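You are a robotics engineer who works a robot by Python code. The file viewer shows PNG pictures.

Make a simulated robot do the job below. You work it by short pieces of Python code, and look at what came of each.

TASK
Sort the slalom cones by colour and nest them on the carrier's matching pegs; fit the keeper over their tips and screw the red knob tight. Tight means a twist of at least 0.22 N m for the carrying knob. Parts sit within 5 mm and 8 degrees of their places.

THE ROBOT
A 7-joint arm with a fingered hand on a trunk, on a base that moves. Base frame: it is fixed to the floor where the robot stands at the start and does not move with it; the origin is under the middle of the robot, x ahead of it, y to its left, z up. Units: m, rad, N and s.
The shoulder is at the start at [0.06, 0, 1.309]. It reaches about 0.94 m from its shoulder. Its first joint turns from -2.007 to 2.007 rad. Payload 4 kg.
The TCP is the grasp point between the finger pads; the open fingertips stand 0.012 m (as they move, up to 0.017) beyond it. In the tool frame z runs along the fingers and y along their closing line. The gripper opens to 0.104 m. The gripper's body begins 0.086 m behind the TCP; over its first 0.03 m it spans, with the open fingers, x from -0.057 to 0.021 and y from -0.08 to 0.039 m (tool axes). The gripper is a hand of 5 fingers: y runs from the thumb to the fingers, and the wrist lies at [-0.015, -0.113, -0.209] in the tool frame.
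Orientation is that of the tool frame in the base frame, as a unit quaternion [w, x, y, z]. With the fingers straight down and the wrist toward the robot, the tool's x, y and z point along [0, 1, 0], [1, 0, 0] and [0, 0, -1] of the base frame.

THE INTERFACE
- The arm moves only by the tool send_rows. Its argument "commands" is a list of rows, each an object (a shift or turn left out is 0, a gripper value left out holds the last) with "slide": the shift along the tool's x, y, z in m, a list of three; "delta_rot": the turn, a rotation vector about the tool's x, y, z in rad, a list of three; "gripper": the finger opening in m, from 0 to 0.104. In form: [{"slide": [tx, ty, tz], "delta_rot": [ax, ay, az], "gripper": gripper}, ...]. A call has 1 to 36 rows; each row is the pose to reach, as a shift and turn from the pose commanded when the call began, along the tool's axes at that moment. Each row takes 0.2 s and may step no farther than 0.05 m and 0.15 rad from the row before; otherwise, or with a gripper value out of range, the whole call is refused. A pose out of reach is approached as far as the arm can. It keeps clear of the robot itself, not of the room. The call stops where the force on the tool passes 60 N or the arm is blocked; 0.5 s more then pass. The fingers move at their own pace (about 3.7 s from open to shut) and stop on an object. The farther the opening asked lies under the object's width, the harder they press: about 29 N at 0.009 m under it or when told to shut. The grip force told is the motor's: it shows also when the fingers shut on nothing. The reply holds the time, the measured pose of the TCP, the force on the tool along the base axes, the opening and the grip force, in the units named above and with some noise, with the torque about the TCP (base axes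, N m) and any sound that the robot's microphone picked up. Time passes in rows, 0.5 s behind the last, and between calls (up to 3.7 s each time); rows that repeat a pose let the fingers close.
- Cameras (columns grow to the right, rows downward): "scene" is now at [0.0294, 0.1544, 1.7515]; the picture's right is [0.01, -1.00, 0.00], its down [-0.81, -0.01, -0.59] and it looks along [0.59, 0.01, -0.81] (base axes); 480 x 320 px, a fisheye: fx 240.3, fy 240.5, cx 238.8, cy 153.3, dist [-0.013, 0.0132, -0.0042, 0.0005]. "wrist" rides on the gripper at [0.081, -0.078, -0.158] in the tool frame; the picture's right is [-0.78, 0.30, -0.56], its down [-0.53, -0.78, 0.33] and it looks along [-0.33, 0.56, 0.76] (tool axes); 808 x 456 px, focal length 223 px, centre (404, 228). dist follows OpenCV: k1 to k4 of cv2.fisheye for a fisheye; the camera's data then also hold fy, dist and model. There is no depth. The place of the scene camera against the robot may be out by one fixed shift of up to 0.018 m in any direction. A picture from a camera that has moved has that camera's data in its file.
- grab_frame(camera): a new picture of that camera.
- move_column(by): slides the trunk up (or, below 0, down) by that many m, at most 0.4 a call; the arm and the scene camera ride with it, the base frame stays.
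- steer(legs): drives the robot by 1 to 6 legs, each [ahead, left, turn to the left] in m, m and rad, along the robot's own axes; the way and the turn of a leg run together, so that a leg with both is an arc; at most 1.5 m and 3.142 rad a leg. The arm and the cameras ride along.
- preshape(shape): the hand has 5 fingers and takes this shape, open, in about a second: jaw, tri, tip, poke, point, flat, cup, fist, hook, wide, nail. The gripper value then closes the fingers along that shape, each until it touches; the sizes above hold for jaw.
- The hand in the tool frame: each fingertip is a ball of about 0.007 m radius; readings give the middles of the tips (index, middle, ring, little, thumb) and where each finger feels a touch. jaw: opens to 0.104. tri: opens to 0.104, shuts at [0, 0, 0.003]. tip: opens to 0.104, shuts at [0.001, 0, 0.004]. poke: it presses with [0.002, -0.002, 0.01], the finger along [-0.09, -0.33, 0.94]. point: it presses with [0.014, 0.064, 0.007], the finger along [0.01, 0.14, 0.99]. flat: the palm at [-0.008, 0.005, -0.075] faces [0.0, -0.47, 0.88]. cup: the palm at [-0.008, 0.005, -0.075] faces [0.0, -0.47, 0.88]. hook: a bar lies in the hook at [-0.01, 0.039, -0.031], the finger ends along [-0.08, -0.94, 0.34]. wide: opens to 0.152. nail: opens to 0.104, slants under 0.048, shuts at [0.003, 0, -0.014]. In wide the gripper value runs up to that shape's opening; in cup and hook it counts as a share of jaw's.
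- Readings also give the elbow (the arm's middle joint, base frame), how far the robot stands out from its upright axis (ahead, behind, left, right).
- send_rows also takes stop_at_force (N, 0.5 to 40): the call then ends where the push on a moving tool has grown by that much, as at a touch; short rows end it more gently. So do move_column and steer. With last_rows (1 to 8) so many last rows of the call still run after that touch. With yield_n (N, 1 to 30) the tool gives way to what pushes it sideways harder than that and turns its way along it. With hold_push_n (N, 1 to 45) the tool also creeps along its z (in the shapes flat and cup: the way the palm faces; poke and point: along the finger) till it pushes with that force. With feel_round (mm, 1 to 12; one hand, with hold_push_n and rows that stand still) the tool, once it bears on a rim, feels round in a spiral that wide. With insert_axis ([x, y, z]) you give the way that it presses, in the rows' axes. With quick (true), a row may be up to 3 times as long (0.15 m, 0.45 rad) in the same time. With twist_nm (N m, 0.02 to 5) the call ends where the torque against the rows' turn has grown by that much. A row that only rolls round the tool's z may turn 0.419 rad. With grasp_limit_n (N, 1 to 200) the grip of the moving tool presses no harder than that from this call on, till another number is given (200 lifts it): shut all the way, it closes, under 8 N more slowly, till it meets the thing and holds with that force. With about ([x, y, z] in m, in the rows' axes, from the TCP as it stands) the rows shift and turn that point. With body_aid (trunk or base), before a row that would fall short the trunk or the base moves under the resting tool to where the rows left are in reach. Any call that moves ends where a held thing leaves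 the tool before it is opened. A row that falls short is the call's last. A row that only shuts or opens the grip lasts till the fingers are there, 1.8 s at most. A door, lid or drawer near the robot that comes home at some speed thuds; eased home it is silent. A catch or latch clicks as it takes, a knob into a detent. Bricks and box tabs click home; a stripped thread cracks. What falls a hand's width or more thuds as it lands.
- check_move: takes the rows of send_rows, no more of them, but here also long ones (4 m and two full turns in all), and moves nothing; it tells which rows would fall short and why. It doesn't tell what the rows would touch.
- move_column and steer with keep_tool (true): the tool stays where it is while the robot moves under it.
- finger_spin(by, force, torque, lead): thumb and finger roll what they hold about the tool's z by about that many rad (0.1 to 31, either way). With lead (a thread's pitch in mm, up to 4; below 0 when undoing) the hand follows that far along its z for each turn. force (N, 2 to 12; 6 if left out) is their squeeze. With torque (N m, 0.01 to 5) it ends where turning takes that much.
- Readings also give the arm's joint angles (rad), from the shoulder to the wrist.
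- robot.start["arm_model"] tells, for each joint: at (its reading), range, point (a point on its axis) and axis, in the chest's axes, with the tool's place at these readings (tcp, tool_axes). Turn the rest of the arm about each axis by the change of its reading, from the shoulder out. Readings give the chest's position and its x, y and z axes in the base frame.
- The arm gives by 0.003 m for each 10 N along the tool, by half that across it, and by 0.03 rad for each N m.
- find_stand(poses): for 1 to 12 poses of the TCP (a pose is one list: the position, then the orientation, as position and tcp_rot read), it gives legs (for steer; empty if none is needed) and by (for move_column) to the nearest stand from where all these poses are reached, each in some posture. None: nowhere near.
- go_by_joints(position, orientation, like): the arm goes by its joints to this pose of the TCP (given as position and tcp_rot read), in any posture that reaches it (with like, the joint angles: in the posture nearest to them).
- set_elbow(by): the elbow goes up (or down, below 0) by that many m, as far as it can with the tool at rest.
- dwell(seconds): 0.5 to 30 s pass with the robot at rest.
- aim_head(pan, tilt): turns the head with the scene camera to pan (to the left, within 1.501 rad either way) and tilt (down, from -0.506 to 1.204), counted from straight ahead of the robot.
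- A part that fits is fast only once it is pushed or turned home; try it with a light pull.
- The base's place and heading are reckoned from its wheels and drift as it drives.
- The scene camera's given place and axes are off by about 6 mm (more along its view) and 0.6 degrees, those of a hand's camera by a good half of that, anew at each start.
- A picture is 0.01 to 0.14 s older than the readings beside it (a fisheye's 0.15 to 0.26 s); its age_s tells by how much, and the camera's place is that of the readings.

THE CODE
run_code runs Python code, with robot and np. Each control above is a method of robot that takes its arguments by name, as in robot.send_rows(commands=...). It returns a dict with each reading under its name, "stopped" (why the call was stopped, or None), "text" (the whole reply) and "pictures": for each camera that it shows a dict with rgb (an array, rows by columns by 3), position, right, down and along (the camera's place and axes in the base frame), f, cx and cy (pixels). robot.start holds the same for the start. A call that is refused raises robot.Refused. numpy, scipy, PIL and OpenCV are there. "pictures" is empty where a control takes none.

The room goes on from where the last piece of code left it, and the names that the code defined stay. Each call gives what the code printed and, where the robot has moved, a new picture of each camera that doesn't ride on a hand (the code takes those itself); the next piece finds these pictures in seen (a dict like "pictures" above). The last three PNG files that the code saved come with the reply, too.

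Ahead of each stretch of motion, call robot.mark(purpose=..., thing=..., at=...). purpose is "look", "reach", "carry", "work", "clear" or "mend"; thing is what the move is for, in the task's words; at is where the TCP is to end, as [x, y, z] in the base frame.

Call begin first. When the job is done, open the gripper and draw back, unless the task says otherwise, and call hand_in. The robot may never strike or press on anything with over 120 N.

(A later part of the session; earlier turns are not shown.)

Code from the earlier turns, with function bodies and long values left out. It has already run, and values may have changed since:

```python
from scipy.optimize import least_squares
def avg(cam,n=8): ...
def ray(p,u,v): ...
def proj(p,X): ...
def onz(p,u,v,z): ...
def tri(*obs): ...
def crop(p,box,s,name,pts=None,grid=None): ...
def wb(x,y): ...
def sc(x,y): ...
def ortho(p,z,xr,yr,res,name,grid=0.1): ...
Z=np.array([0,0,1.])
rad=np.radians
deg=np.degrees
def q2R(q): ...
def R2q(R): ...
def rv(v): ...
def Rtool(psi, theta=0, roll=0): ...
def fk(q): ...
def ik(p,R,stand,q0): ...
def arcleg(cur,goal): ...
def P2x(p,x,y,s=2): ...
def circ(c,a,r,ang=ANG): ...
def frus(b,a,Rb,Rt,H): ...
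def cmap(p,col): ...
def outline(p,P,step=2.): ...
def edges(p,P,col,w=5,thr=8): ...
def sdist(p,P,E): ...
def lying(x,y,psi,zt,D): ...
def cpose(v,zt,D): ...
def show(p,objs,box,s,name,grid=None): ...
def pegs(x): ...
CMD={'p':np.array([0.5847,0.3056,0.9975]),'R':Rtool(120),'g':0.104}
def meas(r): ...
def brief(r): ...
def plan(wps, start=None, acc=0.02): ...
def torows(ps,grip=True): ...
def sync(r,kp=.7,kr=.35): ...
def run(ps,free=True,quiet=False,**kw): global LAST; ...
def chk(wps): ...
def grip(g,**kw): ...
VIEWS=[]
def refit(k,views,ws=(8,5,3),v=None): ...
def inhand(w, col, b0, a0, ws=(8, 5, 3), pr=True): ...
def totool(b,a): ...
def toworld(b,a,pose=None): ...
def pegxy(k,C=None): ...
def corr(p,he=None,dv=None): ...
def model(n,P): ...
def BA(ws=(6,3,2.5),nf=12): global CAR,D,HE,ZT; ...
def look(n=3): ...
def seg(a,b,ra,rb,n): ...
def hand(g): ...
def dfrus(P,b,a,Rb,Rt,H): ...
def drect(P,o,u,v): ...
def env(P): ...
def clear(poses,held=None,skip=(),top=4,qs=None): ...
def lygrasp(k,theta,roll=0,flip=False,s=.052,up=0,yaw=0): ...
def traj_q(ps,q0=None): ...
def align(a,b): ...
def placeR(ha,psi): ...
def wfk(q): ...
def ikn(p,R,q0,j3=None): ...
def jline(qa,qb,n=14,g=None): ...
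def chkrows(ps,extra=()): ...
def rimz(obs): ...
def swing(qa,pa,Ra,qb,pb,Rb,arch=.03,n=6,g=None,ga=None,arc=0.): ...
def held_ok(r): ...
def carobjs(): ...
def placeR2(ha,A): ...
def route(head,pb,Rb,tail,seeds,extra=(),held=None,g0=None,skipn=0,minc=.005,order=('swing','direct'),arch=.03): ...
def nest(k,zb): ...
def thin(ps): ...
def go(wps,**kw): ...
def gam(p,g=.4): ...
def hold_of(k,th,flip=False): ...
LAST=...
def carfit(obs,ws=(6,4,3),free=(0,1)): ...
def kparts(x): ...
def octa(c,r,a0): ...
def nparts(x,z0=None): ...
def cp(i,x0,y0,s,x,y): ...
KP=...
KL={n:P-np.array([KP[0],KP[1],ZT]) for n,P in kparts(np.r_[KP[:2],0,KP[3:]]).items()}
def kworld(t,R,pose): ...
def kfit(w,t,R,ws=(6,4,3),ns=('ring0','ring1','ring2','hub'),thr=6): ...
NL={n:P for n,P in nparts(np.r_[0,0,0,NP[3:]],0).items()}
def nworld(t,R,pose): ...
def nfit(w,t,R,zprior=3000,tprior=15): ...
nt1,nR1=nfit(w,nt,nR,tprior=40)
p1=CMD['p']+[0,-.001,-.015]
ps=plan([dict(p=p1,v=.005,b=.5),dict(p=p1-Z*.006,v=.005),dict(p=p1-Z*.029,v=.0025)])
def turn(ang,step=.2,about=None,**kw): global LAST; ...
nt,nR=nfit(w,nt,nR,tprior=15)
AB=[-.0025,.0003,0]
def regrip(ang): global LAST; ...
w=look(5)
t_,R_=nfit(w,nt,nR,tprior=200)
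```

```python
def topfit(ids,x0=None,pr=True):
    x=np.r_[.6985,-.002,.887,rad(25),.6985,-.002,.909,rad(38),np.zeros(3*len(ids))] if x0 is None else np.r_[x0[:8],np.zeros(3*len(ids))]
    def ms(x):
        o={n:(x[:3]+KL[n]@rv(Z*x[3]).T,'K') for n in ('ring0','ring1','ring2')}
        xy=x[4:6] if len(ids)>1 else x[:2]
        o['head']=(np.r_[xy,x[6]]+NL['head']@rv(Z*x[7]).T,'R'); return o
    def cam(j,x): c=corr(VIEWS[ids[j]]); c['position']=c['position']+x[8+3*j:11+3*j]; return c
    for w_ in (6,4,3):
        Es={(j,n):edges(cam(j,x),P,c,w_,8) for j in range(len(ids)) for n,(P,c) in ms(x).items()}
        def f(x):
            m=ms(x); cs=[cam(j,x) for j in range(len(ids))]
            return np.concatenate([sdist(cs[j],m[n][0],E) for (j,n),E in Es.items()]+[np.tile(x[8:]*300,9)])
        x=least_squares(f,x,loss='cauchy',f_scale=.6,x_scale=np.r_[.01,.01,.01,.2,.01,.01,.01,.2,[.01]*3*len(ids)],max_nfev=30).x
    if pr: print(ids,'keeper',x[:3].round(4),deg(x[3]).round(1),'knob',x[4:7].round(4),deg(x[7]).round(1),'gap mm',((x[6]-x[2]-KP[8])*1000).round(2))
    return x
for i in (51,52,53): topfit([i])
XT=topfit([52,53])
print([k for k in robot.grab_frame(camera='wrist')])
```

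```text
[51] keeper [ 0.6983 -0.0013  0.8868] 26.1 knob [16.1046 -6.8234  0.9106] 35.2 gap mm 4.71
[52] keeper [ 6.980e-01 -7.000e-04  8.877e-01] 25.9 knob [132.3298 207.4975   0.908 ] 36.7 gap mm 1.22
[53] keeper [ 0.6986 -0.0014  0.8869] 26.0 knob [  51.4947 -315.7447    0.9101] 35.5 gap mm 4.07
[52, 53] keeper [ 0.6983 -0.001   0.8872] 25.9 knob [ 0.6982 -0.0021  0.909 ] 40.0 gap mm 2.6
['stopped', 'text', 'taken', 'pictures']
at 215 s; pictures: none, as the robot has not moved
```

```python
def close(lim):
    global LAST
    R=CMD['R']; tgt=np.array([.6984,-.0019,0])-R@np.array(AB); d=tgt-CMD['p']; d[2]=0; d=np.clip(d*.7,-.002,.002)
    r=robot.send_rows(commands=[{'slide':[float(x) for x in R.T@d],'gripper':.022}]*5,grasp_limit_n=lim); LAST=r; sync(r,1,1); CMD['g']=.022; brief(r); return r
r=close(9)
c=robot.check_move(commands=[{'delta_rot':[0,0,rad(a)]} for a in range(10,161,10)]); print(c['text'][:200])
r=turn(rad(160) if c['text'].startswith('every') else rad(135),about=AB,hold_push_n=3,twist_nm=.17)
w=look(5); topfit([len(VIEWS)-1])
crop(gam(w,.8),(250,170,520,400),4,'a.png')
```

```text
{'stopped': None, 'time_s': 216.6, 'position': [0.7016, -0.002, 0.9366], 'tcp_rot': [0.001, 1.0, -0.024, -0.003], 'force': [1.3, -0.6, 0.2], 'mean force': [0.43, -0.93, -0.06], 'wrist_torque': [-0.01, 0.01, 0.0], 'width': 0.0319, 'finger_force': 9.2, 'fingertips': [[0.0078, 0.0204, 0.004], [-0.0076, 0.0234, 0.0046], [-0.0256, -0.0059, -0.0634], [-0.0372, -0.0065, -0.0692], [-0.0002, -0.0246, 0.0026]], 'touch': [[0.0042, 0.018, 0.0037], [-0.0078, 0.018, 0.0027], None, None, [-0.0001, -0.0179, 0.0031]], 'joint angles': [1.428, 0.892, 0.859, 1.92, 1.613, -1.243, -0.71], "joints allow a turn about the tool's z of": [3.84, -4.887]}
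every row is in reach
fingertips at the last pose, as now bent (base frame): [[0.687, 0.016, 0.933], [0.702, 0.023, 0.933], [0.726, 0.0, 1.001], [0.738, 0.004, 1.006], [0.708, -0.024, 0.934]]
{'stopped': None, 'time_s': 220.1, 'position': [0.6942, -0.0022, 0.9363], 'tcp_rot': [-0.003, -0.151, 0.989, 0.001], 'force': [-2.3, -1.4, 1.9], 'wrist_torque': [0.03, 0.01, 0.04], 'width': 0.0312, 'finger_force': 8.8, 'fingertips': [[0.0089, 0.021, 0.0041], [-0.0098, 0.0231, 0.0039], [-0.0257, -0.0043, -0.0661], [-0.0373, -0.0064, -0.0705], [-0.0002, -0.0246, 0.0026]], 'touch': [[0.007, 0.0165, 0.0038], [-0.0094, 0.0181, 0.0032], None, None, [-0.0006, -0.0193, 0.0032]], 'joint angles': [1.614, 1.105, 0.812, 1.374, 2.88, -1.368, 0.932], "joints allow a turn about the tool's z of": [0.873, -6.283]}
psi -162.6 z axis [-0.006  0.001 -1.   ]
view 54
[54] keeper [ 0.699  -0.0019  0.8867] 26.0 knob [-76.4226 -24.8139   0.9075] 55.2 gap mm 1.65
at 220 s; pictures: scene, a.png
```

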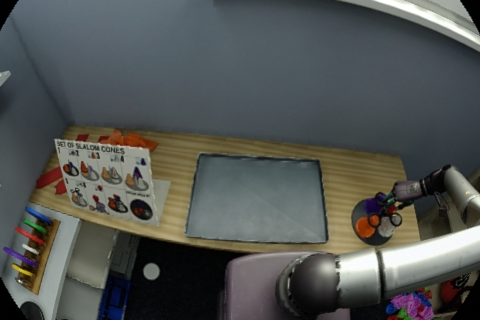

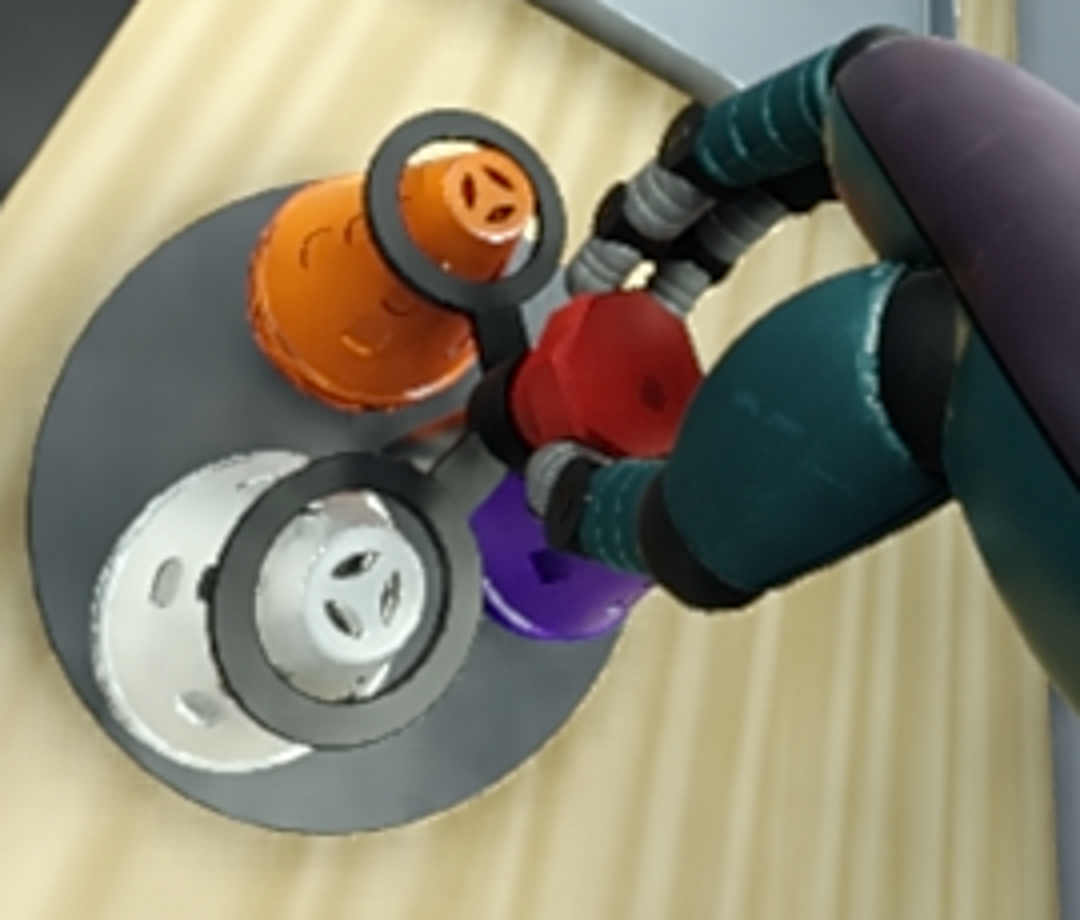

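```python
r=regrip(rad(180))
w=look(5); topfit([len(VIEWS)-1],np.r_[XT[:7],rad(55)]); XT=topfit([54,55],np.r_[XT[:7],rad(55)])
crop(gam(w,.8),(300,190,480,340),6,'a.png')
```

```text
{'stopped': None, 'time_s': 224.4, 'position': [0.7014, 0.0012, 0.935], 'tcp_rot': [-0.002, 0.989, 0.148, -0.001], 'force': [0.9, 0.4, 0.3], 'wrist_torque': [-0.02, 0.03, 0.02], 'width': 0.0519, 'finger_force': 0.0, 'fingertips': [[0.0082, 0.0335, 0.0037], [-0.0094, 0.0335, 0.0034], [-0.0246, -0.0072, -0.0552], [-0.0373, -0.0081, -0.0621], [-0.0007, -0.0338, 0.0031]], 'joint angles': [1.581, 0.906, 0.96, 2.04, 1.37, -1.129, -0.894], "joints allow a turn about the tool's z of": [4.189, -4.538]}
view 55
[55] keeper [ 0.698  -0.0016  0.8869] 26.1 knob [-46.3285  94.822    0.9101] 56.9 gap mm 4.0
[54, 55] keeper [ 0.6984 -0.0017  0.8868] 26.0 knob [ 0.6983 -0.0027  0.9088] 57.7 gap mm 2.84
at 224 s; pictures: scene, a.png
```

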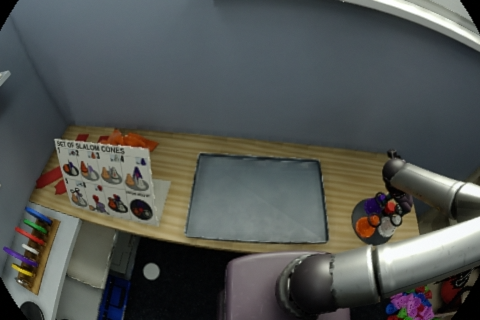

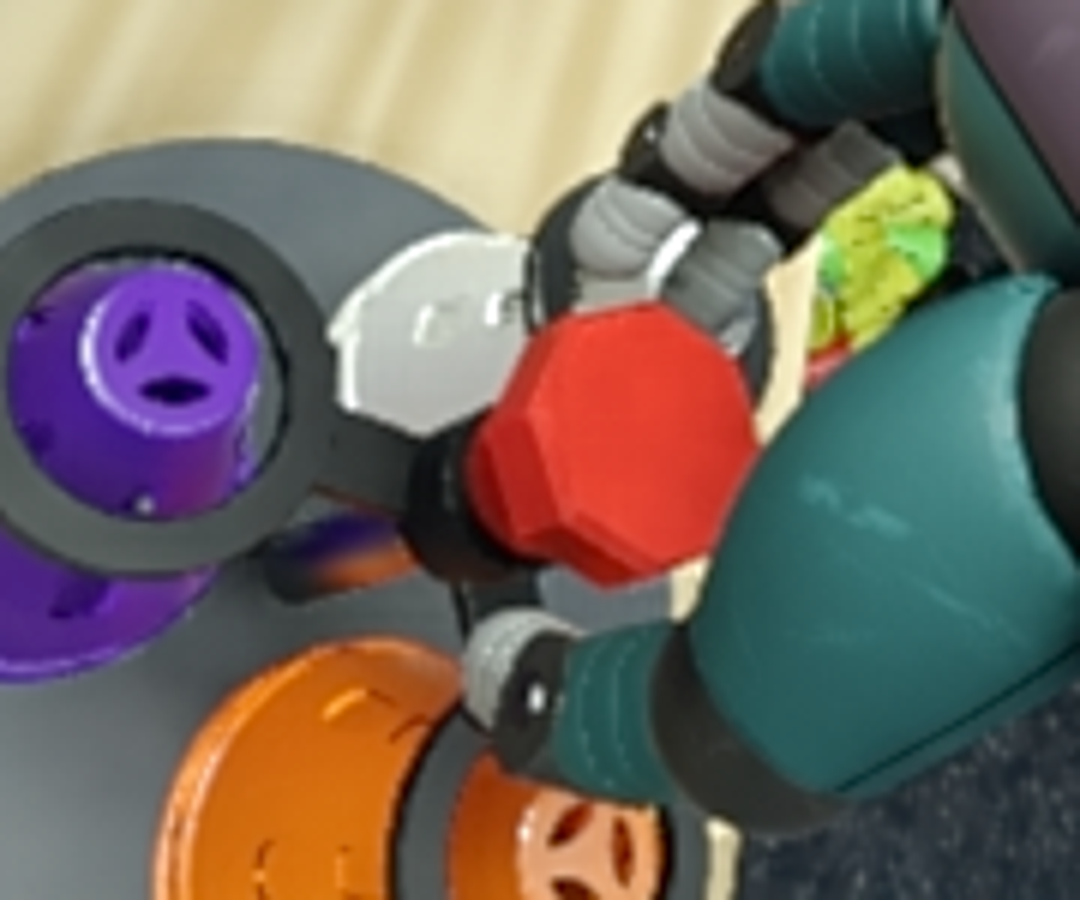

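```python
def close(lim,z):
    global LAST
    R=CMD['R']; tgt=np.array([.6984,-.0022,z])-R@np.array(AB); d=tgt-CMD['p']; d[:2]=np.clip(d[:2]*.7,-.002,.002)
    r=robot.send_rows(commands=[{'slide':[float(x) for x in R.T@d],'gripper':.022}]*5,grasp_limit_n=lim); LAST=r; sync(r,1,1); CMD['g']=.022; brief(r); return r
r=close(11,.9385)
r=turn(rad(180),about=AB,hold_push_n=6,twist_nm=.17)
w=look(5); topfit([len(VIEWS)-1],np.r_[XT[:7],rad(55)])
crop(gam(w,.8),(250,170,520,400),4,'a.png')
```

```text
{'stopped': None, 'time_s': 226.0, 'position': [0.6997, -0.0008, 0.9394], 'tcp_rot': [-0.002, 0.989, 0.148, -0.001], 'force': [1.2, 1.2, 0.0], 'mean force': [0.98, 0.02, 0.03], 'wrist_torque': [-0.02, 0.0, 0.0], 'width': 0.0301, 'finger_force': 11.0, 'fingertips': [[0.0094, 0.0224, 0.0044], [-0.0085, 0.0237, 0.0033], [-0.0239, -0.0071, -0.0628], [-0.0365, -0.008, -0.0679], [0.0002, -0.0235, 0.0027]], 'touch': [[0.006, 0.0179, 0.0038], [-0.0087, 0.0177, 0.004], None, None, [-0.0004, -0.0194, 0.0027]], 'joint angles': [1.588, 0.897, 0.963, 2.042, 1.377, -1.124, -0.902], "joints allow a turn about the tool's z of": [4.189, -4.538]}
{'stopped': None, 'time_s': 229.9, 'position': [0.6958, -0.0033, 0.935], 'tcp_rot': [-0.001, -0.15, 0.989, 0.004], 'force': [1.0, 3.4, 6.6], 'wrist_torque': [-0.01, -0.01, 0.03], 'width': 0.031, 'finger_force': 11.2, 'fingertips': [[0.0089, 0.0205, 0.0034], [-0.0085, 0.0237, 0.0033], [-0.0253, -0.0045, -0.0663], [-0.0372, -0.0065, -0.0714], [0.0002, -0.0235, 0.0027]], 'touch': [[0.0065, 0.0172, 0.0048], [-0.0076, 0.0173, 0.0032], None, None, [-0.0008, -0.0181, 0.0029]], 'joint angles': [1.618, 1.108, 0.813, 1.368, 2.883, -1.374, 0.93], "joints allow a turn about the tool's z of": [0.873, -6.283]}
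psi -162.8 z axis [-0.003  0.008 -1.   ]
view 56
[56] keeper [ 0.6992 -0.0023  0.8865] 25.9 knob [0.7291 0.0597 0.9065] 54.3 gap mm 0.89
at 230 s; pictures: scene, a.png
```

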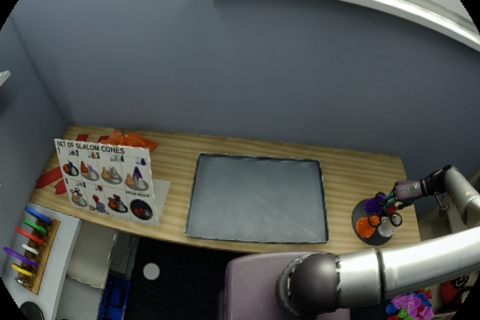

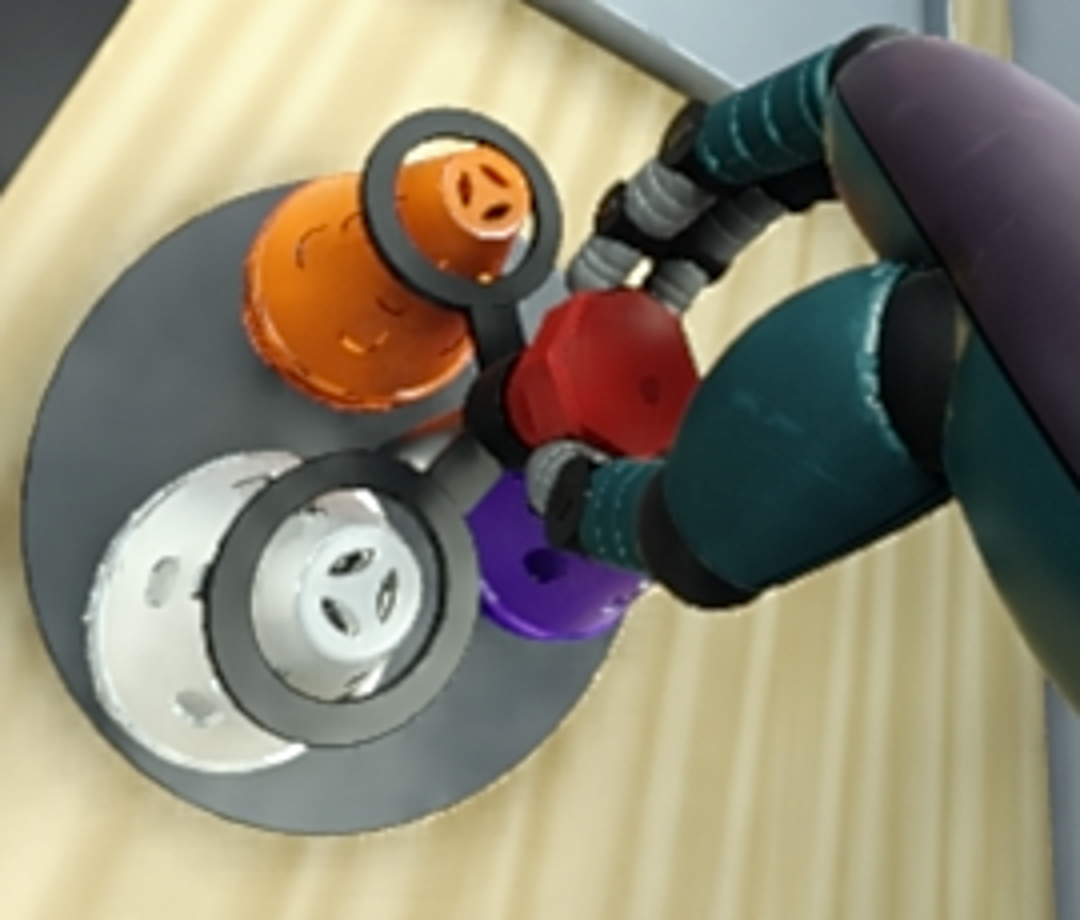

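```python
r=regrip(rad(180))
w=look(5); topfit([len(VIEWS)-1],np.r_[XT[:7],rad(55)]); XT=topfit([56,57],np.r_[XT[:7],rad(55)])
r=close(10,.938)
r=turn(rad(180),about=AB,hold_push_n=4,twist_nm=.16)
w=look(5); topfit([len(VIEWS)-1],np.r_[XT[:7],rad(55)])
crop(gam(w,.8),(250,170,520,400),4,'a.png')
```

```text
{'stopped': None, 'time_s': 234.5, 'position': [0.6986, -0.0016, 0.9341], 'tcp_rot': [-0.001, 0.989, 0.15, -0.001], 'force': [0.1, -0.3, -0.8], 'wrist_torque': [-0.03, 0.0, 0.02], 'width': 0.0517, 'finger_force': 0.1, 'fingertips': [[0.0093, 0.0331, 0.0046], [-0.009, 0.0333, 0.0043], [-0.0247, -0.0066, -0.0552], [-0.0362, -0.0085, -0.062], [0.0002, -0.0344, 0.003]], 'joint angles': [1.574, 0.897, 0.941, 2.044, 1.368, -1.112, -0.892], "joints allow a turn about the tool's z of": [4.189, -4.538]}
view 57
[57] keeper [ 0.6983 -0.0017  0.8866] 26.0 knob [-1.0047287e+03  4.9398323e+03  9.0920000e-01] 55.1 gap mm 3.45
[56, 57] keeper [ 0.6987 -0.002   0.8866] 26.0 knob [ 0.6986 -0.0028  0.9079] 57.6 gap mm 2.19
{'stopped': None, 'time_s': 236.0, 'position': [0.7004, -0.001, 0.936], 'tcp_rot': [-0.001, 0.989, 0.148, 0.0], 'force': [-1.1, 0.4, 0.1], 'mean force': [-0.86, 0.2, -0.13], 'wrist_torque': [0.03, -0.03, 0.01], 'width': 0.0299, 'finger_force': 9.9, 'fingertips': [[0.009, 0.0216, 0.004], [-0.0087, 0.0224, 0.0033], [-0.0249, -0.0075, -0.062], [-0.0359, -0.0082, -0.0673], [0.0001, -0.0242, 0.003]], 'touch': [[0.0054, 0.0174, 0.0032], [-0.0081, 0.018, 0.0042], None, None, [-0.0008, -0.0186, 0.003]], 'joint angles': [1.573, 0.892, 0.944, 2.039, 1.379, -1.114, -0.895], "joints allow a turn about the tool's z of": [4.189, -4.538]}
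{'stopped': None, 'time_s': 240.0, 'position': [0.6962, -0.0041, 0.9359], 'tcp_rot': [-0.002, -0.149, 0.989, 0.001], 'force': [-1.7, 2.0, 3.3], 'wrist_torque': [0.04, -0.01, 0.02], 'width': 0.0294, 'finger_force': 9.7, 'fingertips': [[0.009, 0.0216, 0.004], [-0.0087, 0.0224, 0.0033], [-0.0251, -0.0041, -0.0659], [-0.0378, -0.0048, -0.0703], [0.0008, -0.0233, 0.0027]], 'touch': [[0.0058, 0.0178, 0.0042], [-0.009, 0.0182, 0.0039], None, None, [0.0009, -0.0177, 0.0031]], 'joint angles': [1.616, 1.108, 0.812, 1.368, 2.883, -1.37, 0.932], "joints allow a turn about the tool's z of": [0.873, -6.283]}
psi -162.9 z axis [-0.004  0.001 -1.   ]
view 58
[58] keeper [ 0.6988 -0.0016  0.8858] 26.0 knob [-1.0471 -1.2689  0.9057] 54.4 gap mm 0.8
at 240 s; pictures: scene, a.png
```

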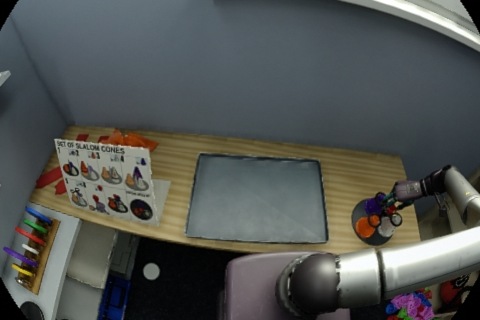

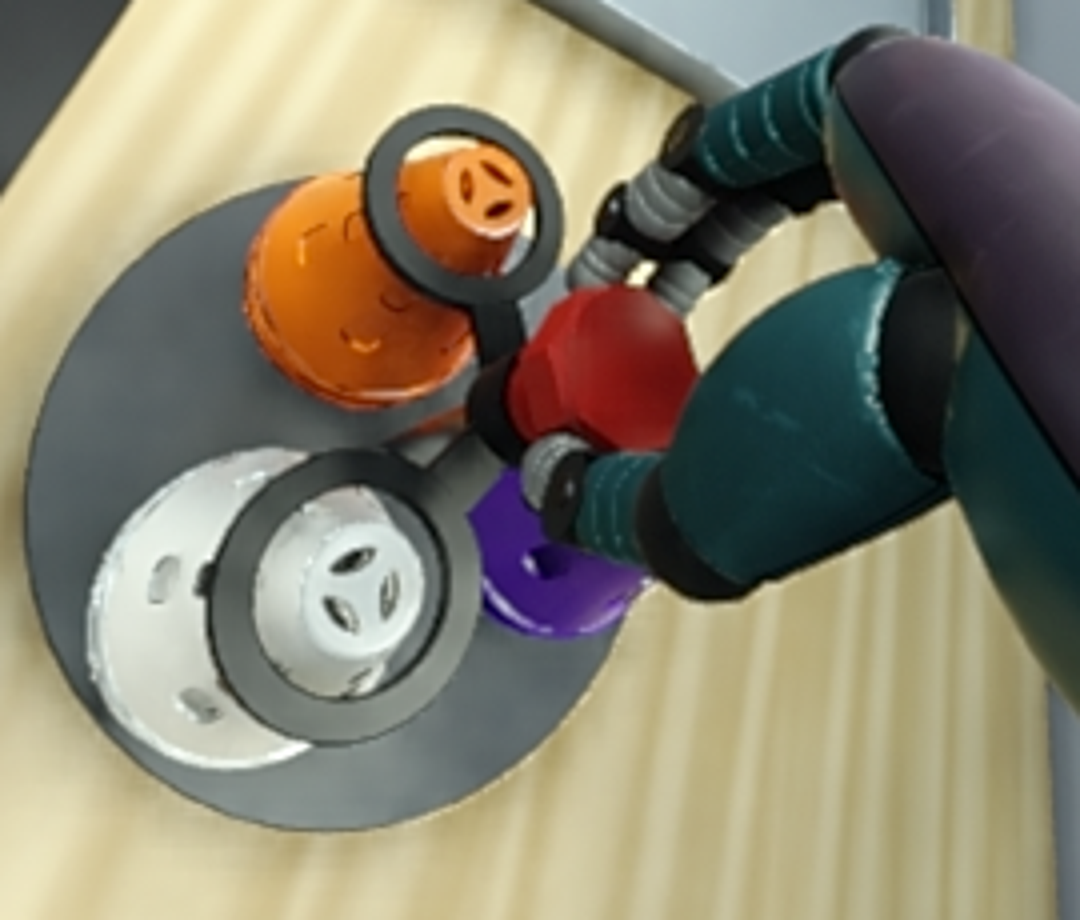

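```python
def stroke(z,lim=10):
    global LAST
    R0=CMD['R']; ang=(rad(17)-np.arctan2(R0[1,0],R0[0,0]))%(2*np.pi); n=int(np.ceil(ang/.4))+1; s=np.r_[.5,np.ones(n-2),.5].cumsum(); s=s/s[-1]*ang
    d=np.array([.6985,-.0022,z])-(CMD['p']+R0@np.array(AB)); d=np.clip(d*[.5,.5,1],-.003,.003); sl=[float(x) for x in R0.T@d]
    rows=[{'gripper':.05}]*4+[{'delta_rot':[0,0,-float(a)],'gripper':.05} for a in s]+[{'delta_rot':[0,0,-float(ang)],'slide':sl,'gripper':.022}]*5
    r=robot.send_rows(commands=rows,about=AB,grasp_limit_n=lim); LAST=r; sync(r,1,1); brief(r)
    assert held_ok(r) and not r['stopped']
    look(4); topfit([len(VIEWS)-2,len(VIEWS)-1],np.r_[XT[:7],rad(55)])
    r=turn(rad(180),about=AB,hold_push_n=4,twist_nm=.16); w=look(4); return r,w
for i in range(2):
    r,w=stroke(.9375)
    if r['stopped'] or abs(r['wrist_torque'][2])>.12: break
crop(gam(w,.8),(250,170,520,400),4,'a.png')
```

```text
{'stopped': None, 'time_s': 246.0, 'position': [0.7002, -0.0013, 0.9345], 'tcp_rot': [-0.001, 0.989, 0.147, -0.002], 'force': [0.3, -0.8, 0.9], 'mean force': [-0.22, -0.81, -0.01], 'wrist_torque': [-0.05, -0.03, 0.02], 'width': 0.0298, 'finger_force': 6.4, 'fingertips': [[0.009, 0.0216, 0.004], [-0.0079, 0.0229, 0.0038], [-0.0253, -0.0048, -0.0644], [-0.037, -0.0063, -0.0712], [-0.0002, -0.0238, 0.0031]], 'touch': [[0.0047, 0.0172, 0.0041], [-0.0074, 0.0177, 0.0055], None, None, [-0.0007, -0.0193, 0.0033]], 'joint angles': [1.559, 0.887, 0.927, 2.035, 1.384, -1.103, -0.89], "joints allow a turn about the tool's z of": [4.189, -4.538]}
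view 59
[58, 59] keeper [ 0.6986 -0.0014  0.8865] 25.9 knob [ 0.6984 -0.0024  0.9076] 52.9 gap mm 1.94
{'stopped': None, 'time_s': 249.9, 'position': [0.6955, -0.0009, 0.9309], 'tcp_rot': [-0.003, -0.148, 0.989, 0.002], 'force': [-1.8, -1.0, 3.6], 'wrist_torque': [-0.06, 0.01, 0.05], 'width': 0.0313, 'finger_force': 9.9, 'fingertips': [[0.009, 0.0216, 0.004], [-0.0085, 0.0233, 0.0035], [-0.0248, -0.004, -0.0656], [-0.037, -0.0063, -0.0712], [-0.0002, -0.0238, 0.0031]], 'touch': [[0.0062, 0.0168, 0.0036], [-0.0081, 0.0176, 0.004], None, None, [-0.0004, -0.0182, 0.0023]], 'joint angles': [1.611, 1.112, 0.805, 1.368, 2.882, -1.365, 0.935], "joints allow a turn about the tool's z of": [1.047, -6.283]}
psi -163.0 z axis [-0.007  0.003 -1.   ]
view 60
{'stopped': None, 'time_s': 254.9, 'position': [0.7022, -0.0022, 0.9331], 'tcp_rot': [-0.001, 0.989, 0.149, -0.003], 'force': [0.3, 2.8, -0.8], 'mean force': [-0.47, 1.63, 0.02], 'wrist_torque': [0.01, -0.01, 0.05], 'width': 0.0314, 'finger_force': 10.6, 'fingertips': [[0.0093, 0.0196, 0.0029], [-0.0089, 0.0224, 0.0041], [-0.025, -0.0063, -0.0648], [-0.036, -0.0064, -0.069], [-0.0002, -0.0238, 0.0031]], 'touch': [[0.0056, 0.0161, 0.0036], [-0.0079, 0.0169, 0.004], None, None, [-0.0002, -0.019, 0.0026]], 'joint angles': [1.571, 0.909, 0.944, 2.032, 1.37, -1.124, -0.895], "joints allow a turn about the tool's z of": [4.189, -4.538]}
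view 61
[60, 61] keeper [ 0.6984 -0.0017  0.8865] 26.0 knob [ 0.6982 -0.0028  0.907 ] 52.7 gap mm 1.35
{'stopped': None, 'time_s': 258.8, 'position': [0.6953, -0.0046, 0.9312], 'tcp_rot': [-0.004, -0.15, 0.989, -0.001], 'force': [-3.7, 3.3, 4.6], 'wrist_torque': [0.14, 0.01, 0.04], 'width': 0.0314, 'finger_force': 9.7, 'fingertips': [[0.0077, 0.0208, 0.0039], [-0.0096, 0.0244, 0.0042], [-0.0243, -0.0033, -0.0667], [-0.0366, -0.0056, -0.0698], [0.0002, -0.0222, 0.0026]], 'touch': [[0.0047, 0.0186, 0.0041], [-0.0091, 0.0186, 0.0038], None, None, [0.0, -0.0171, 0.003]], 'joint angles': [1.609, 1.115, 0.803, 1.365, 2.878, -1.367, 0.927], "joints allow a turn about the tool's z of": [1.047, -6.283]}
psi -162.8 z axis [-0.008 -0.003 -1.   ]
view 62
at 259 s; pictures: scene, a.png
```

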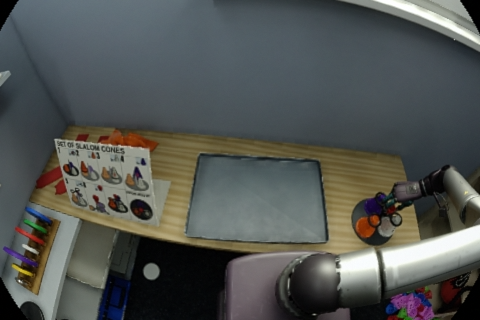

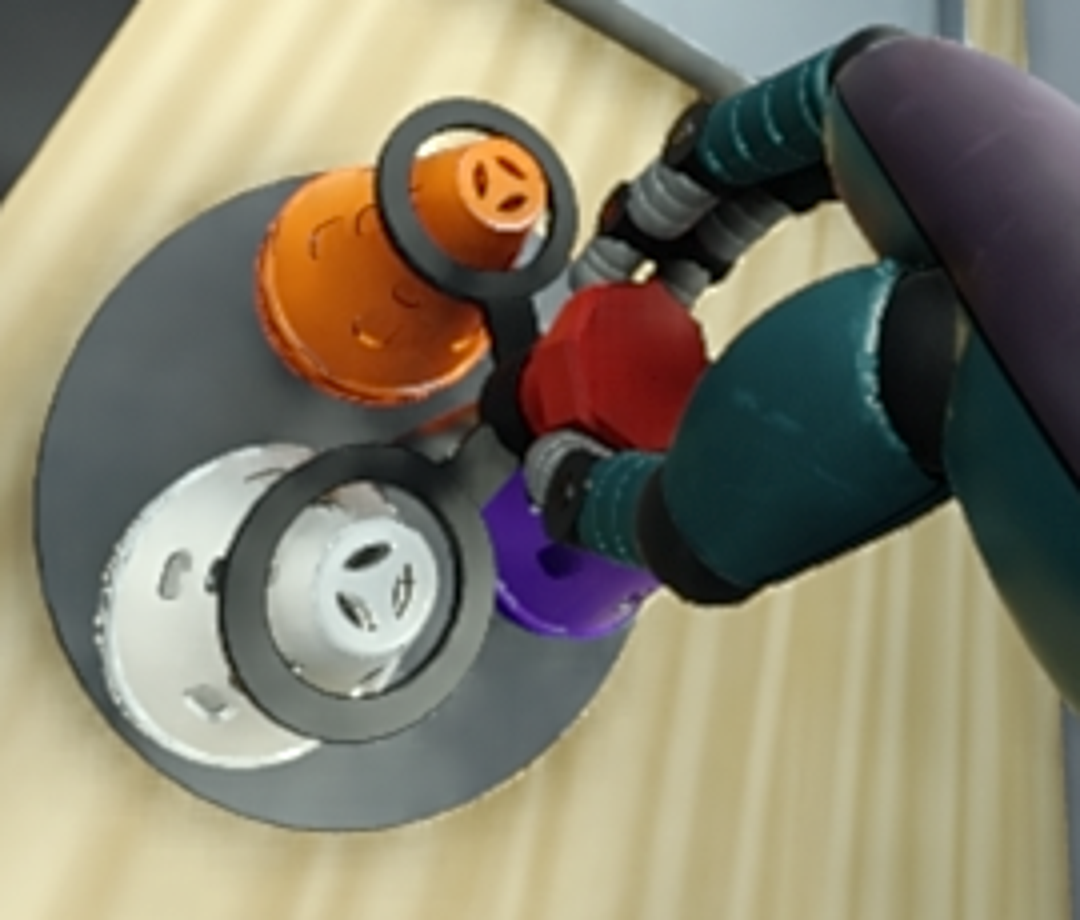

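```python
def stroke(z,lim=10,step=.2):
    global LAST
    R0=CMD['R']; ang=(rad(17)-np.arctan2(R0[1,0],R0[0,0]))%(2*np.pi); n=int(np.ceil(ang/.4))+1; s=np.r_[.5,np.ones(n-2),.5].cumsum(); s=s/s[-1]*ang
    pc=CMD['p']-np.array(LAST['force'])*[.00015,.00015,.0003]
    d=np.array([.6983,-.0022,z])-(pc+R0@np.array(AB)); d=np.clip(d*[.6,.6,1],-.007,.007); sl=[float(x) for x in R0.T@d]
    rows=[{'gripper':.05}]*3+[{'gripper':.05,'slide':sl}]+[{'delta_rot':[0,0,-float(a)],'slide':sl,'gripper':.05} for a in s]+[{'delta_rot':[0,0,-float(ang)],'slide':sl,'gripper':.022}]*5
    r=robot.send_rows(commands=rows,about=AB,grasp_limit_n=lim); LAST=r; sync(r,1,1); brief(r)
    assert held_ok(r) and not r['stopped']
    look(4); topfit([len(VIEWS)-2,len(VIEWS)-1],np.r_[XT[:7],rad(55)])
    r=turn(rad(180),step=step,about=AB,hold_push_n=3,twist_nm=.16); w=look(4); return r,w
for i in range(2):
    r,w=stroke(.936,step=.17)
    if r['stopped'] or abs(r['wrist_torque'][2])>.12: break
topfit([len(VIEWS)-1],np.r_[XT[:7],rad(55)])
crop(gam(w,.8),(250,170,520,400),4,'a.png')
```

```text
{'stopped': None, 'time_s': 266.2, 'position': [0.7013, -0.0014, 0.9356], 'tcp_rot': [-0.001, 0.989, 0.146, -0.003], 'force': [-1.5, 1.7, 2.9], 'mean force': [-0.19, 0.85, 0.33], 'wrist_torque': [0.05, 0.03, -0.03], 'width': 0.0313, 'finger_force': 8.1, 'fingertips': [[0.0086, 0.0209, 0.0042], [-0.0094, 0.0227, 0.0039], [-0.0247, -0.0055, -0.0648], [-0.0371, -0.0047, -0.0707], [-0.0001, -0.0234, 0.0031]], 'touch': [[0.0046, 0.0166, 0.0036], [-0.0078, 0.017, 0.0036], None, None, [-0.0008, -0.0178, 0.0031]], 'joint angles': [1.574, 0.909, 0.956, 2.03, 1.379, -1.138, -0.899], "joints allow a turn about the tool's z of": [4.189, -4.538]}
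view 63
[62, 63] keeper [ 0.6991 -0.0014  0.8862] 26.0 knob [ 0.6989 -0.0024  0.906 ] 52.4 gap mm 0.72
{'stopped': 'stopped in row 13: the torque grew by the amount asked; the commanded pose is now the measured one', 'time_s': 269.3, 'position': [0.7003, -0.0054, 0.9339], 'tcp_rot': [0.004, 0.722, -0.692, -0.003], 'force': [-1.4, -0.8, -0.5], 'wrist_torque': [0.03, 0.02, 0.15], 'width': 0.0327, 'finger_force': 10.2, 'fingertips': [[0.009, 0.0205, 0.0039], [-0.0083, 0.024, 0.0041], [-0.0247, -0.0055, -0.0648], [-0.0371, -0.0047, -0.0707], [-0.0004, -0.0221, 0.0031]], 'touch': [[0.0057, 0.0187, 0.004], [-0.0091, 0.0193, 0.0038], None, None, [0.0008, -0.0167, 0.0034]], 'joint angles': [1.361, 1.127, 0.833, 1.349, 2.323, -1.7, 0.093], "joints allow a turn about the tool's z of": [2.269, -6.283], 'stopped in row 13': 'the torque grew by the amount asked; the commanded pose is now the measured one'}
psi -87.6 z axis [-0.01  -0.002 -1.   ]
view 64
[64] keeper [ 0.7004 -0.001   0.8857] 23.9 knob [ 12.3777 -67.8086   0.9053] 39.2 gap mm 0.45
at 269 s; pictures: scene, a.png
```

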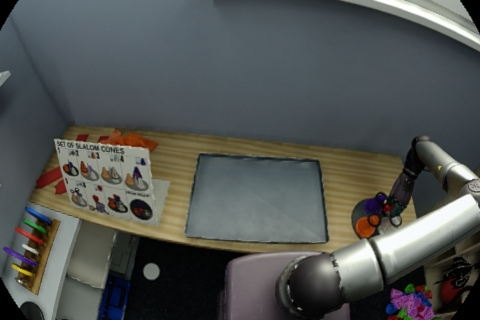

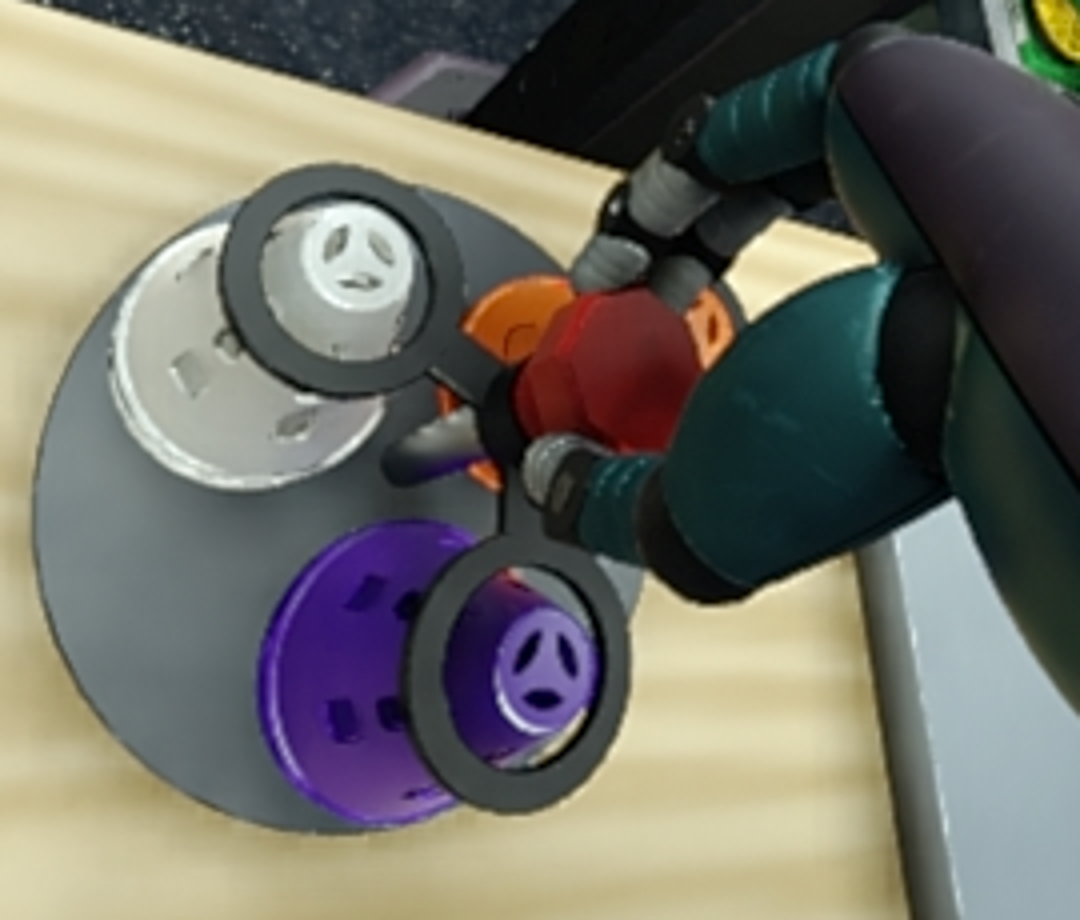

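```python
print(deg(carfit({64:['disc','stkP3','stkW3']},free=(0,1,3))[3])-120, deg(carfit({62:['disc','stkO3','stkW3']},free=(0,1,3))[3])-120)
rows=[{'gripper':.02}]*2+[{'delta_rot':[0,0,.02*i],'gripper':.02} for i in range(1,27)]
r=robot.send_rows(commands=rows,about=AB,grasp_limit_n=22,hold_push_n=6,twist_nm=.16); LAST=r; sync(r,1,1); CMD['g']=.02; brief(r)
R=meas(r)[1]; print('psi',deg(np.arctan2(R[1,0],R[0,0])).round(1))
w=look(5); topfit([len(VIEWS)-1],np.r_[XT[:3],rad(23),XT[4:7],np.arctan2(R[1,0],R[0,0])+rad(127)]); print(deg(carfit({len(VIEWS)-1:['disc','stkP3','stkW3']},free=(0,1,3))[3])-120)
crop(gam(w,.8),(250,170,520,400),4,'a.png')
```

```text
[64] [0.0018 0.002  0.0049] 0.5 232
[62] [0.0005 0.0012 0.0106] 0.52 232
24.754140565411035 25.080215424225372
{'stopped': 'stopped in row 9: the torque grew by the amount asked; the commanded pose is now the measured one', 'time_s': 273.6, 'position': [0.6987, -0.0072, 0.9349], 'tcp_rot': [-0.002, -0.682, 0.731, 0.002], 'force': [-1.9, -0.9, 0.4], 'wrist_torque': [0.02, 0.02, 0.22], 'width': 0.0296, 'finger_force': 22.3, 'fingertips': [[0.0086, 0.0196, 0.0022], [-0.0083, 0.024, 0.0041], [-0.0247, -0.0055, -0.0648], [-0.0371, -0.0041, -0.0703], [-0.0015, -0.0213, 0.003]], 'touch': [[0.0065, 0.017, 0.0031], [-0.0086, 0.0199, 0.0041], None, None, [-0.0013, -0.0174, 0.0034]], 'joint angles': [1.374, 1.134, 0.827, 1.325, 2.377, -1.698, 0.162], "joints allow a turn about the tool's z of": [2.269, -6.283], 'stopped in row 9': 'the torque grew by the amount asked; the commanded pose is now the measured one'}
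psi -94.0
view 65
[65] keeper [ 0.6981 -0.0019  0.8853] 23.4 knob [209.4509 482.6839   0.9045] 26.1 gap mm 0.06
[65] [-0.0005  0.0011  0.0039] 0.49 235
24.694111457436833
at 274 s; pictures: scene, a.png
```

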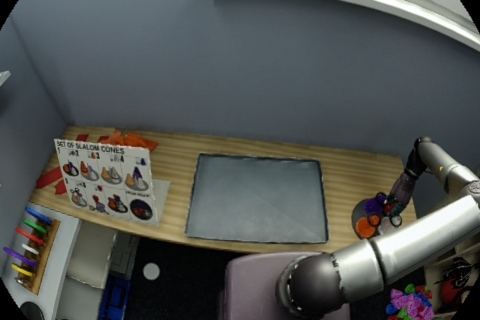

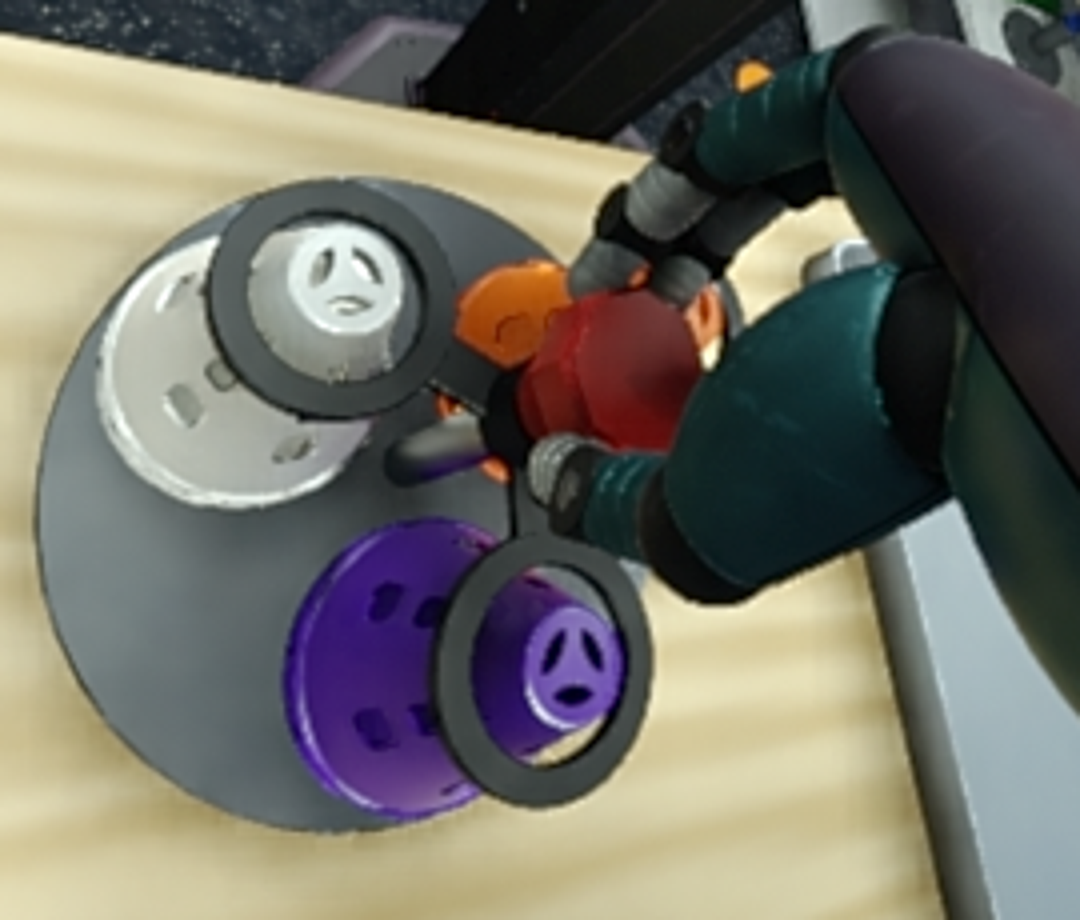

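```python
rows=[{'delta_rot':[0,0,a]} for a in (.015,.03,.045,.055,.055,.055)]
r=robot.send_rows(commands=rows,about=AB); LAST=r; sync(r,1,1); print(r['text'])
R=meas(r)[1]; print('psi',deg(np.arctan2(R[1,0],R[0,0])).round(1))
w=look(5); topfit([len(VIEWS)-1],np.r_[XT[:3],rad(23),XT[4:7],np.arctan2(R[1,0],R[0,0])+rad(127)]); print(deg(carfit({len(VIEWS)-1:['disc','stkP3','stkW3']},free=(0,1,3))[3])-120)
crop(gam(w,.8),(250,170,520,400),4,'a.png')
```

```text
time_s: 274.9
position: [0.6986, -0.0073, 0.9348]
tcp_rot: [-0.005, -0.664, 0.748, 0.0]
force: [-2.2, -1.0, 2.3]
mean force: [-2.71, -1.1, 2.36]
wrist_torque: [0.03, 0.03, 0.31]
width: 0.029
finger_force: 22.3
shape: tri
fingertips: [[0.0086, 0.0196, 0.0022], [-0.0083, 0.024, 0.0041], [-0.0247, -0.0055, -0.0648], [-0.0371, -0.0041, -0.0703], [-0.0015, -0.0213, 0.003]]
touch: [[0.0056, 0.0173, 0.002], [-0.0094, 0.0203, 0.004], -, -, [-0.0006, -0.0165, 0.0034]]
joint angles: [1.377, 1.138, 0.824, 1.316, 2.398, -1.696, 0.195]
elbow: [0.5096, -0.0326, 1.3131]
joints allow a turn about the tool's z of: [2.269, -6.283]
trunk travel left (down, up): [-0.748, 0.242]
robot x, y, heading: [0.2503, 0.1789, 0.528]
stands out: [0.465, 0.276, 0.276, 0.499]
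chest position: [0.2494, 0.1757, 1.1679]
chest axes: [[0.8652, 0.5014, -0.0005], [-0.5014, 0.8652, 0.0011], [0.0009, -0.0007, 1.0]]
head pan, tilt: [0.014, 0.937]
psi -96.8
view 66
[66] keeper [ 0.6999 -0.0019  0.8864] 23.2 knob [-282.0239  132.8313    0.9061] 31.3 gap mm 0.6
[66] [0.0011 0.0013 0.0034] 0.49 236
24.664806206875994
at 275 s; pictures: scene, a.png
```

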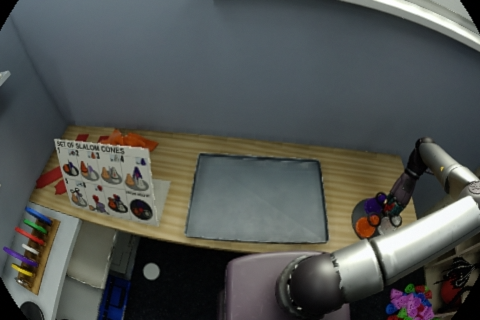

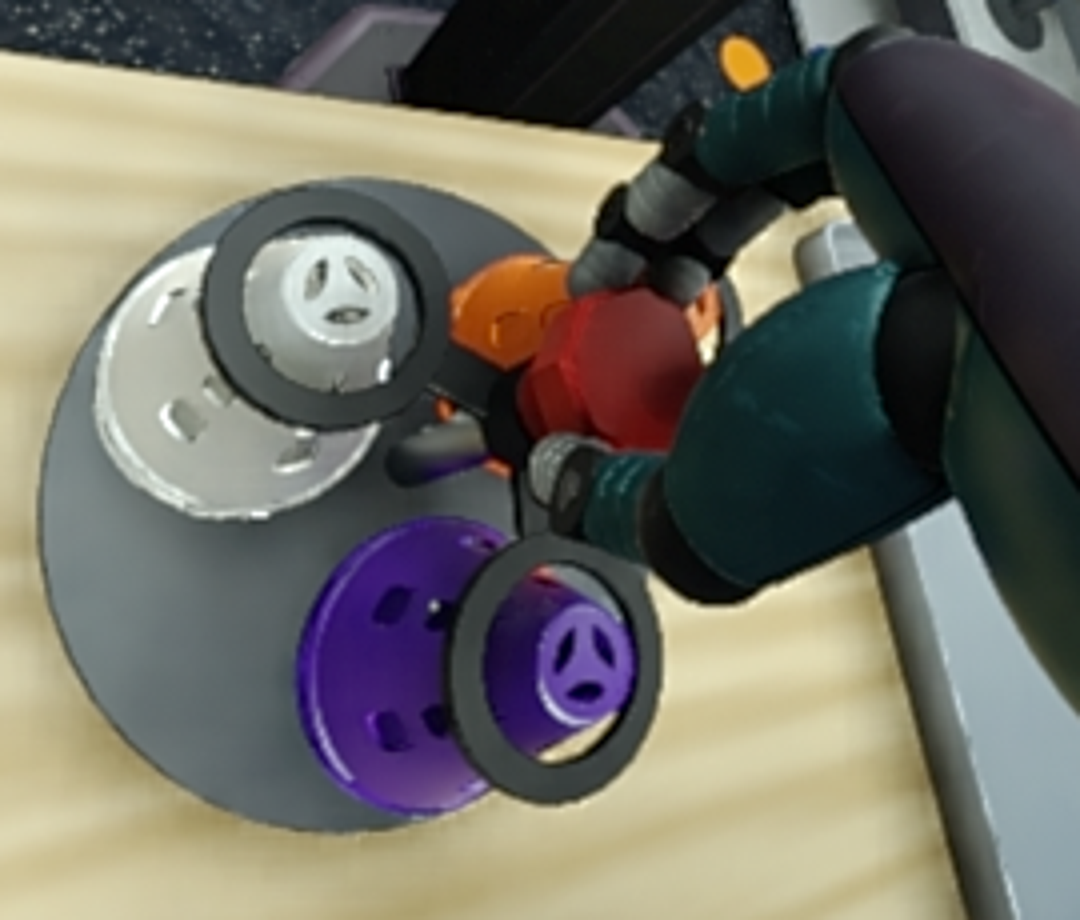

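```python
p0=CMD['p'].copy(); end=p0+[-.04,.06,.14]
wp=[dict(p=p0+Z*.04,g=.07,v=.02,b=1.2),dict(p=end,g=.085,v=.035)]
print(chkrows(plan(wp,dict(CMD,g=.055))))
robot.mark(purpose='clear',thing='red knob',at=list(end))
grip(.055,quiet=True)
r=go(wp)
w=look(6); S=avg('scene',10)
print(deg(carfit({len(VIEWS)-1:['disc','stkP3','stkW3','stkO3']},free=(0,1,3))[3])-120)
crop(gam(w,.8),(180,230,460,456),5,'a.png',grid=20); crop(S,(20,110,440,280),3,'b.png')
# heights of the three stacks from their tips
print('white tip',tri(cp(66,250,170,4,339,288),cp(62,250,170,4,377,584),cp(52,250,170,5,376,596),cp(50,250,170,5,683,328),cp(32,260,170,4,968,690)))
print('purple tip',tri(cp(66,250,170,4,586,665),cp(50,250,170,5,313,541),cp(55,300,190,6,170,348),cp(64,250,170,4,547,672)))
print('orange tip',tri(cp(62,250,170,4,502,183),cp(50,250,170,5,714,757),cp(20,150,100,4,483,837),cp(52,250,170,5,705,260)))
```

```text
every row is in reach
True
rows 8 err [0.0002 0.0009 0.0008] 0.0129
{'stopped': None, 'time_s': 279.5, 'position': [0.6588, 0.0536, 1.0756], 'tcp_rot': [-0.004, -0.659, 0.752, 0.0], 'force': [-0.4, -0.2, 0.2], 'wrist_torque': [-0.01, 0.02, 0.01], 'width': 0.0822, 'finger_force': 0.0, 'fingertips': [[0.0084, 0.0484, 0.0042], [-0.009, 0.0494, 0.0039], [-0.0249, -0.0071, -0.0555], [-0.0357, -0.009, -0.0625], [-0.0015, -0.0507, 0.003]], 'joint angles': [1.452, 0.799, 0.972, 1.515, 2.627, -1.826, 0.283], "joints allow a turn about the tool's z of": [1.396, -2.094]}
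view 67
[67] [ 0.0004 -0.0001  0.0054] 0.58 286
24.78239374055684
white tip (array([ 0.6935, -0.0593,  0.9029]), [0.0011, 0.0002, 0.0012, 0.0004, 0.0004])
purple tip (array([0.7514, 0.0221, 0.9   ]), [0.0007, 0.0012, 0.0012, 0.0014])
orange tip (array([0.6523, 0.0309, 0.9003]), [0.0011, 0.0005, 0.0004, 0.001])
at 280 s; pictures: scene, a.png, b.png
```

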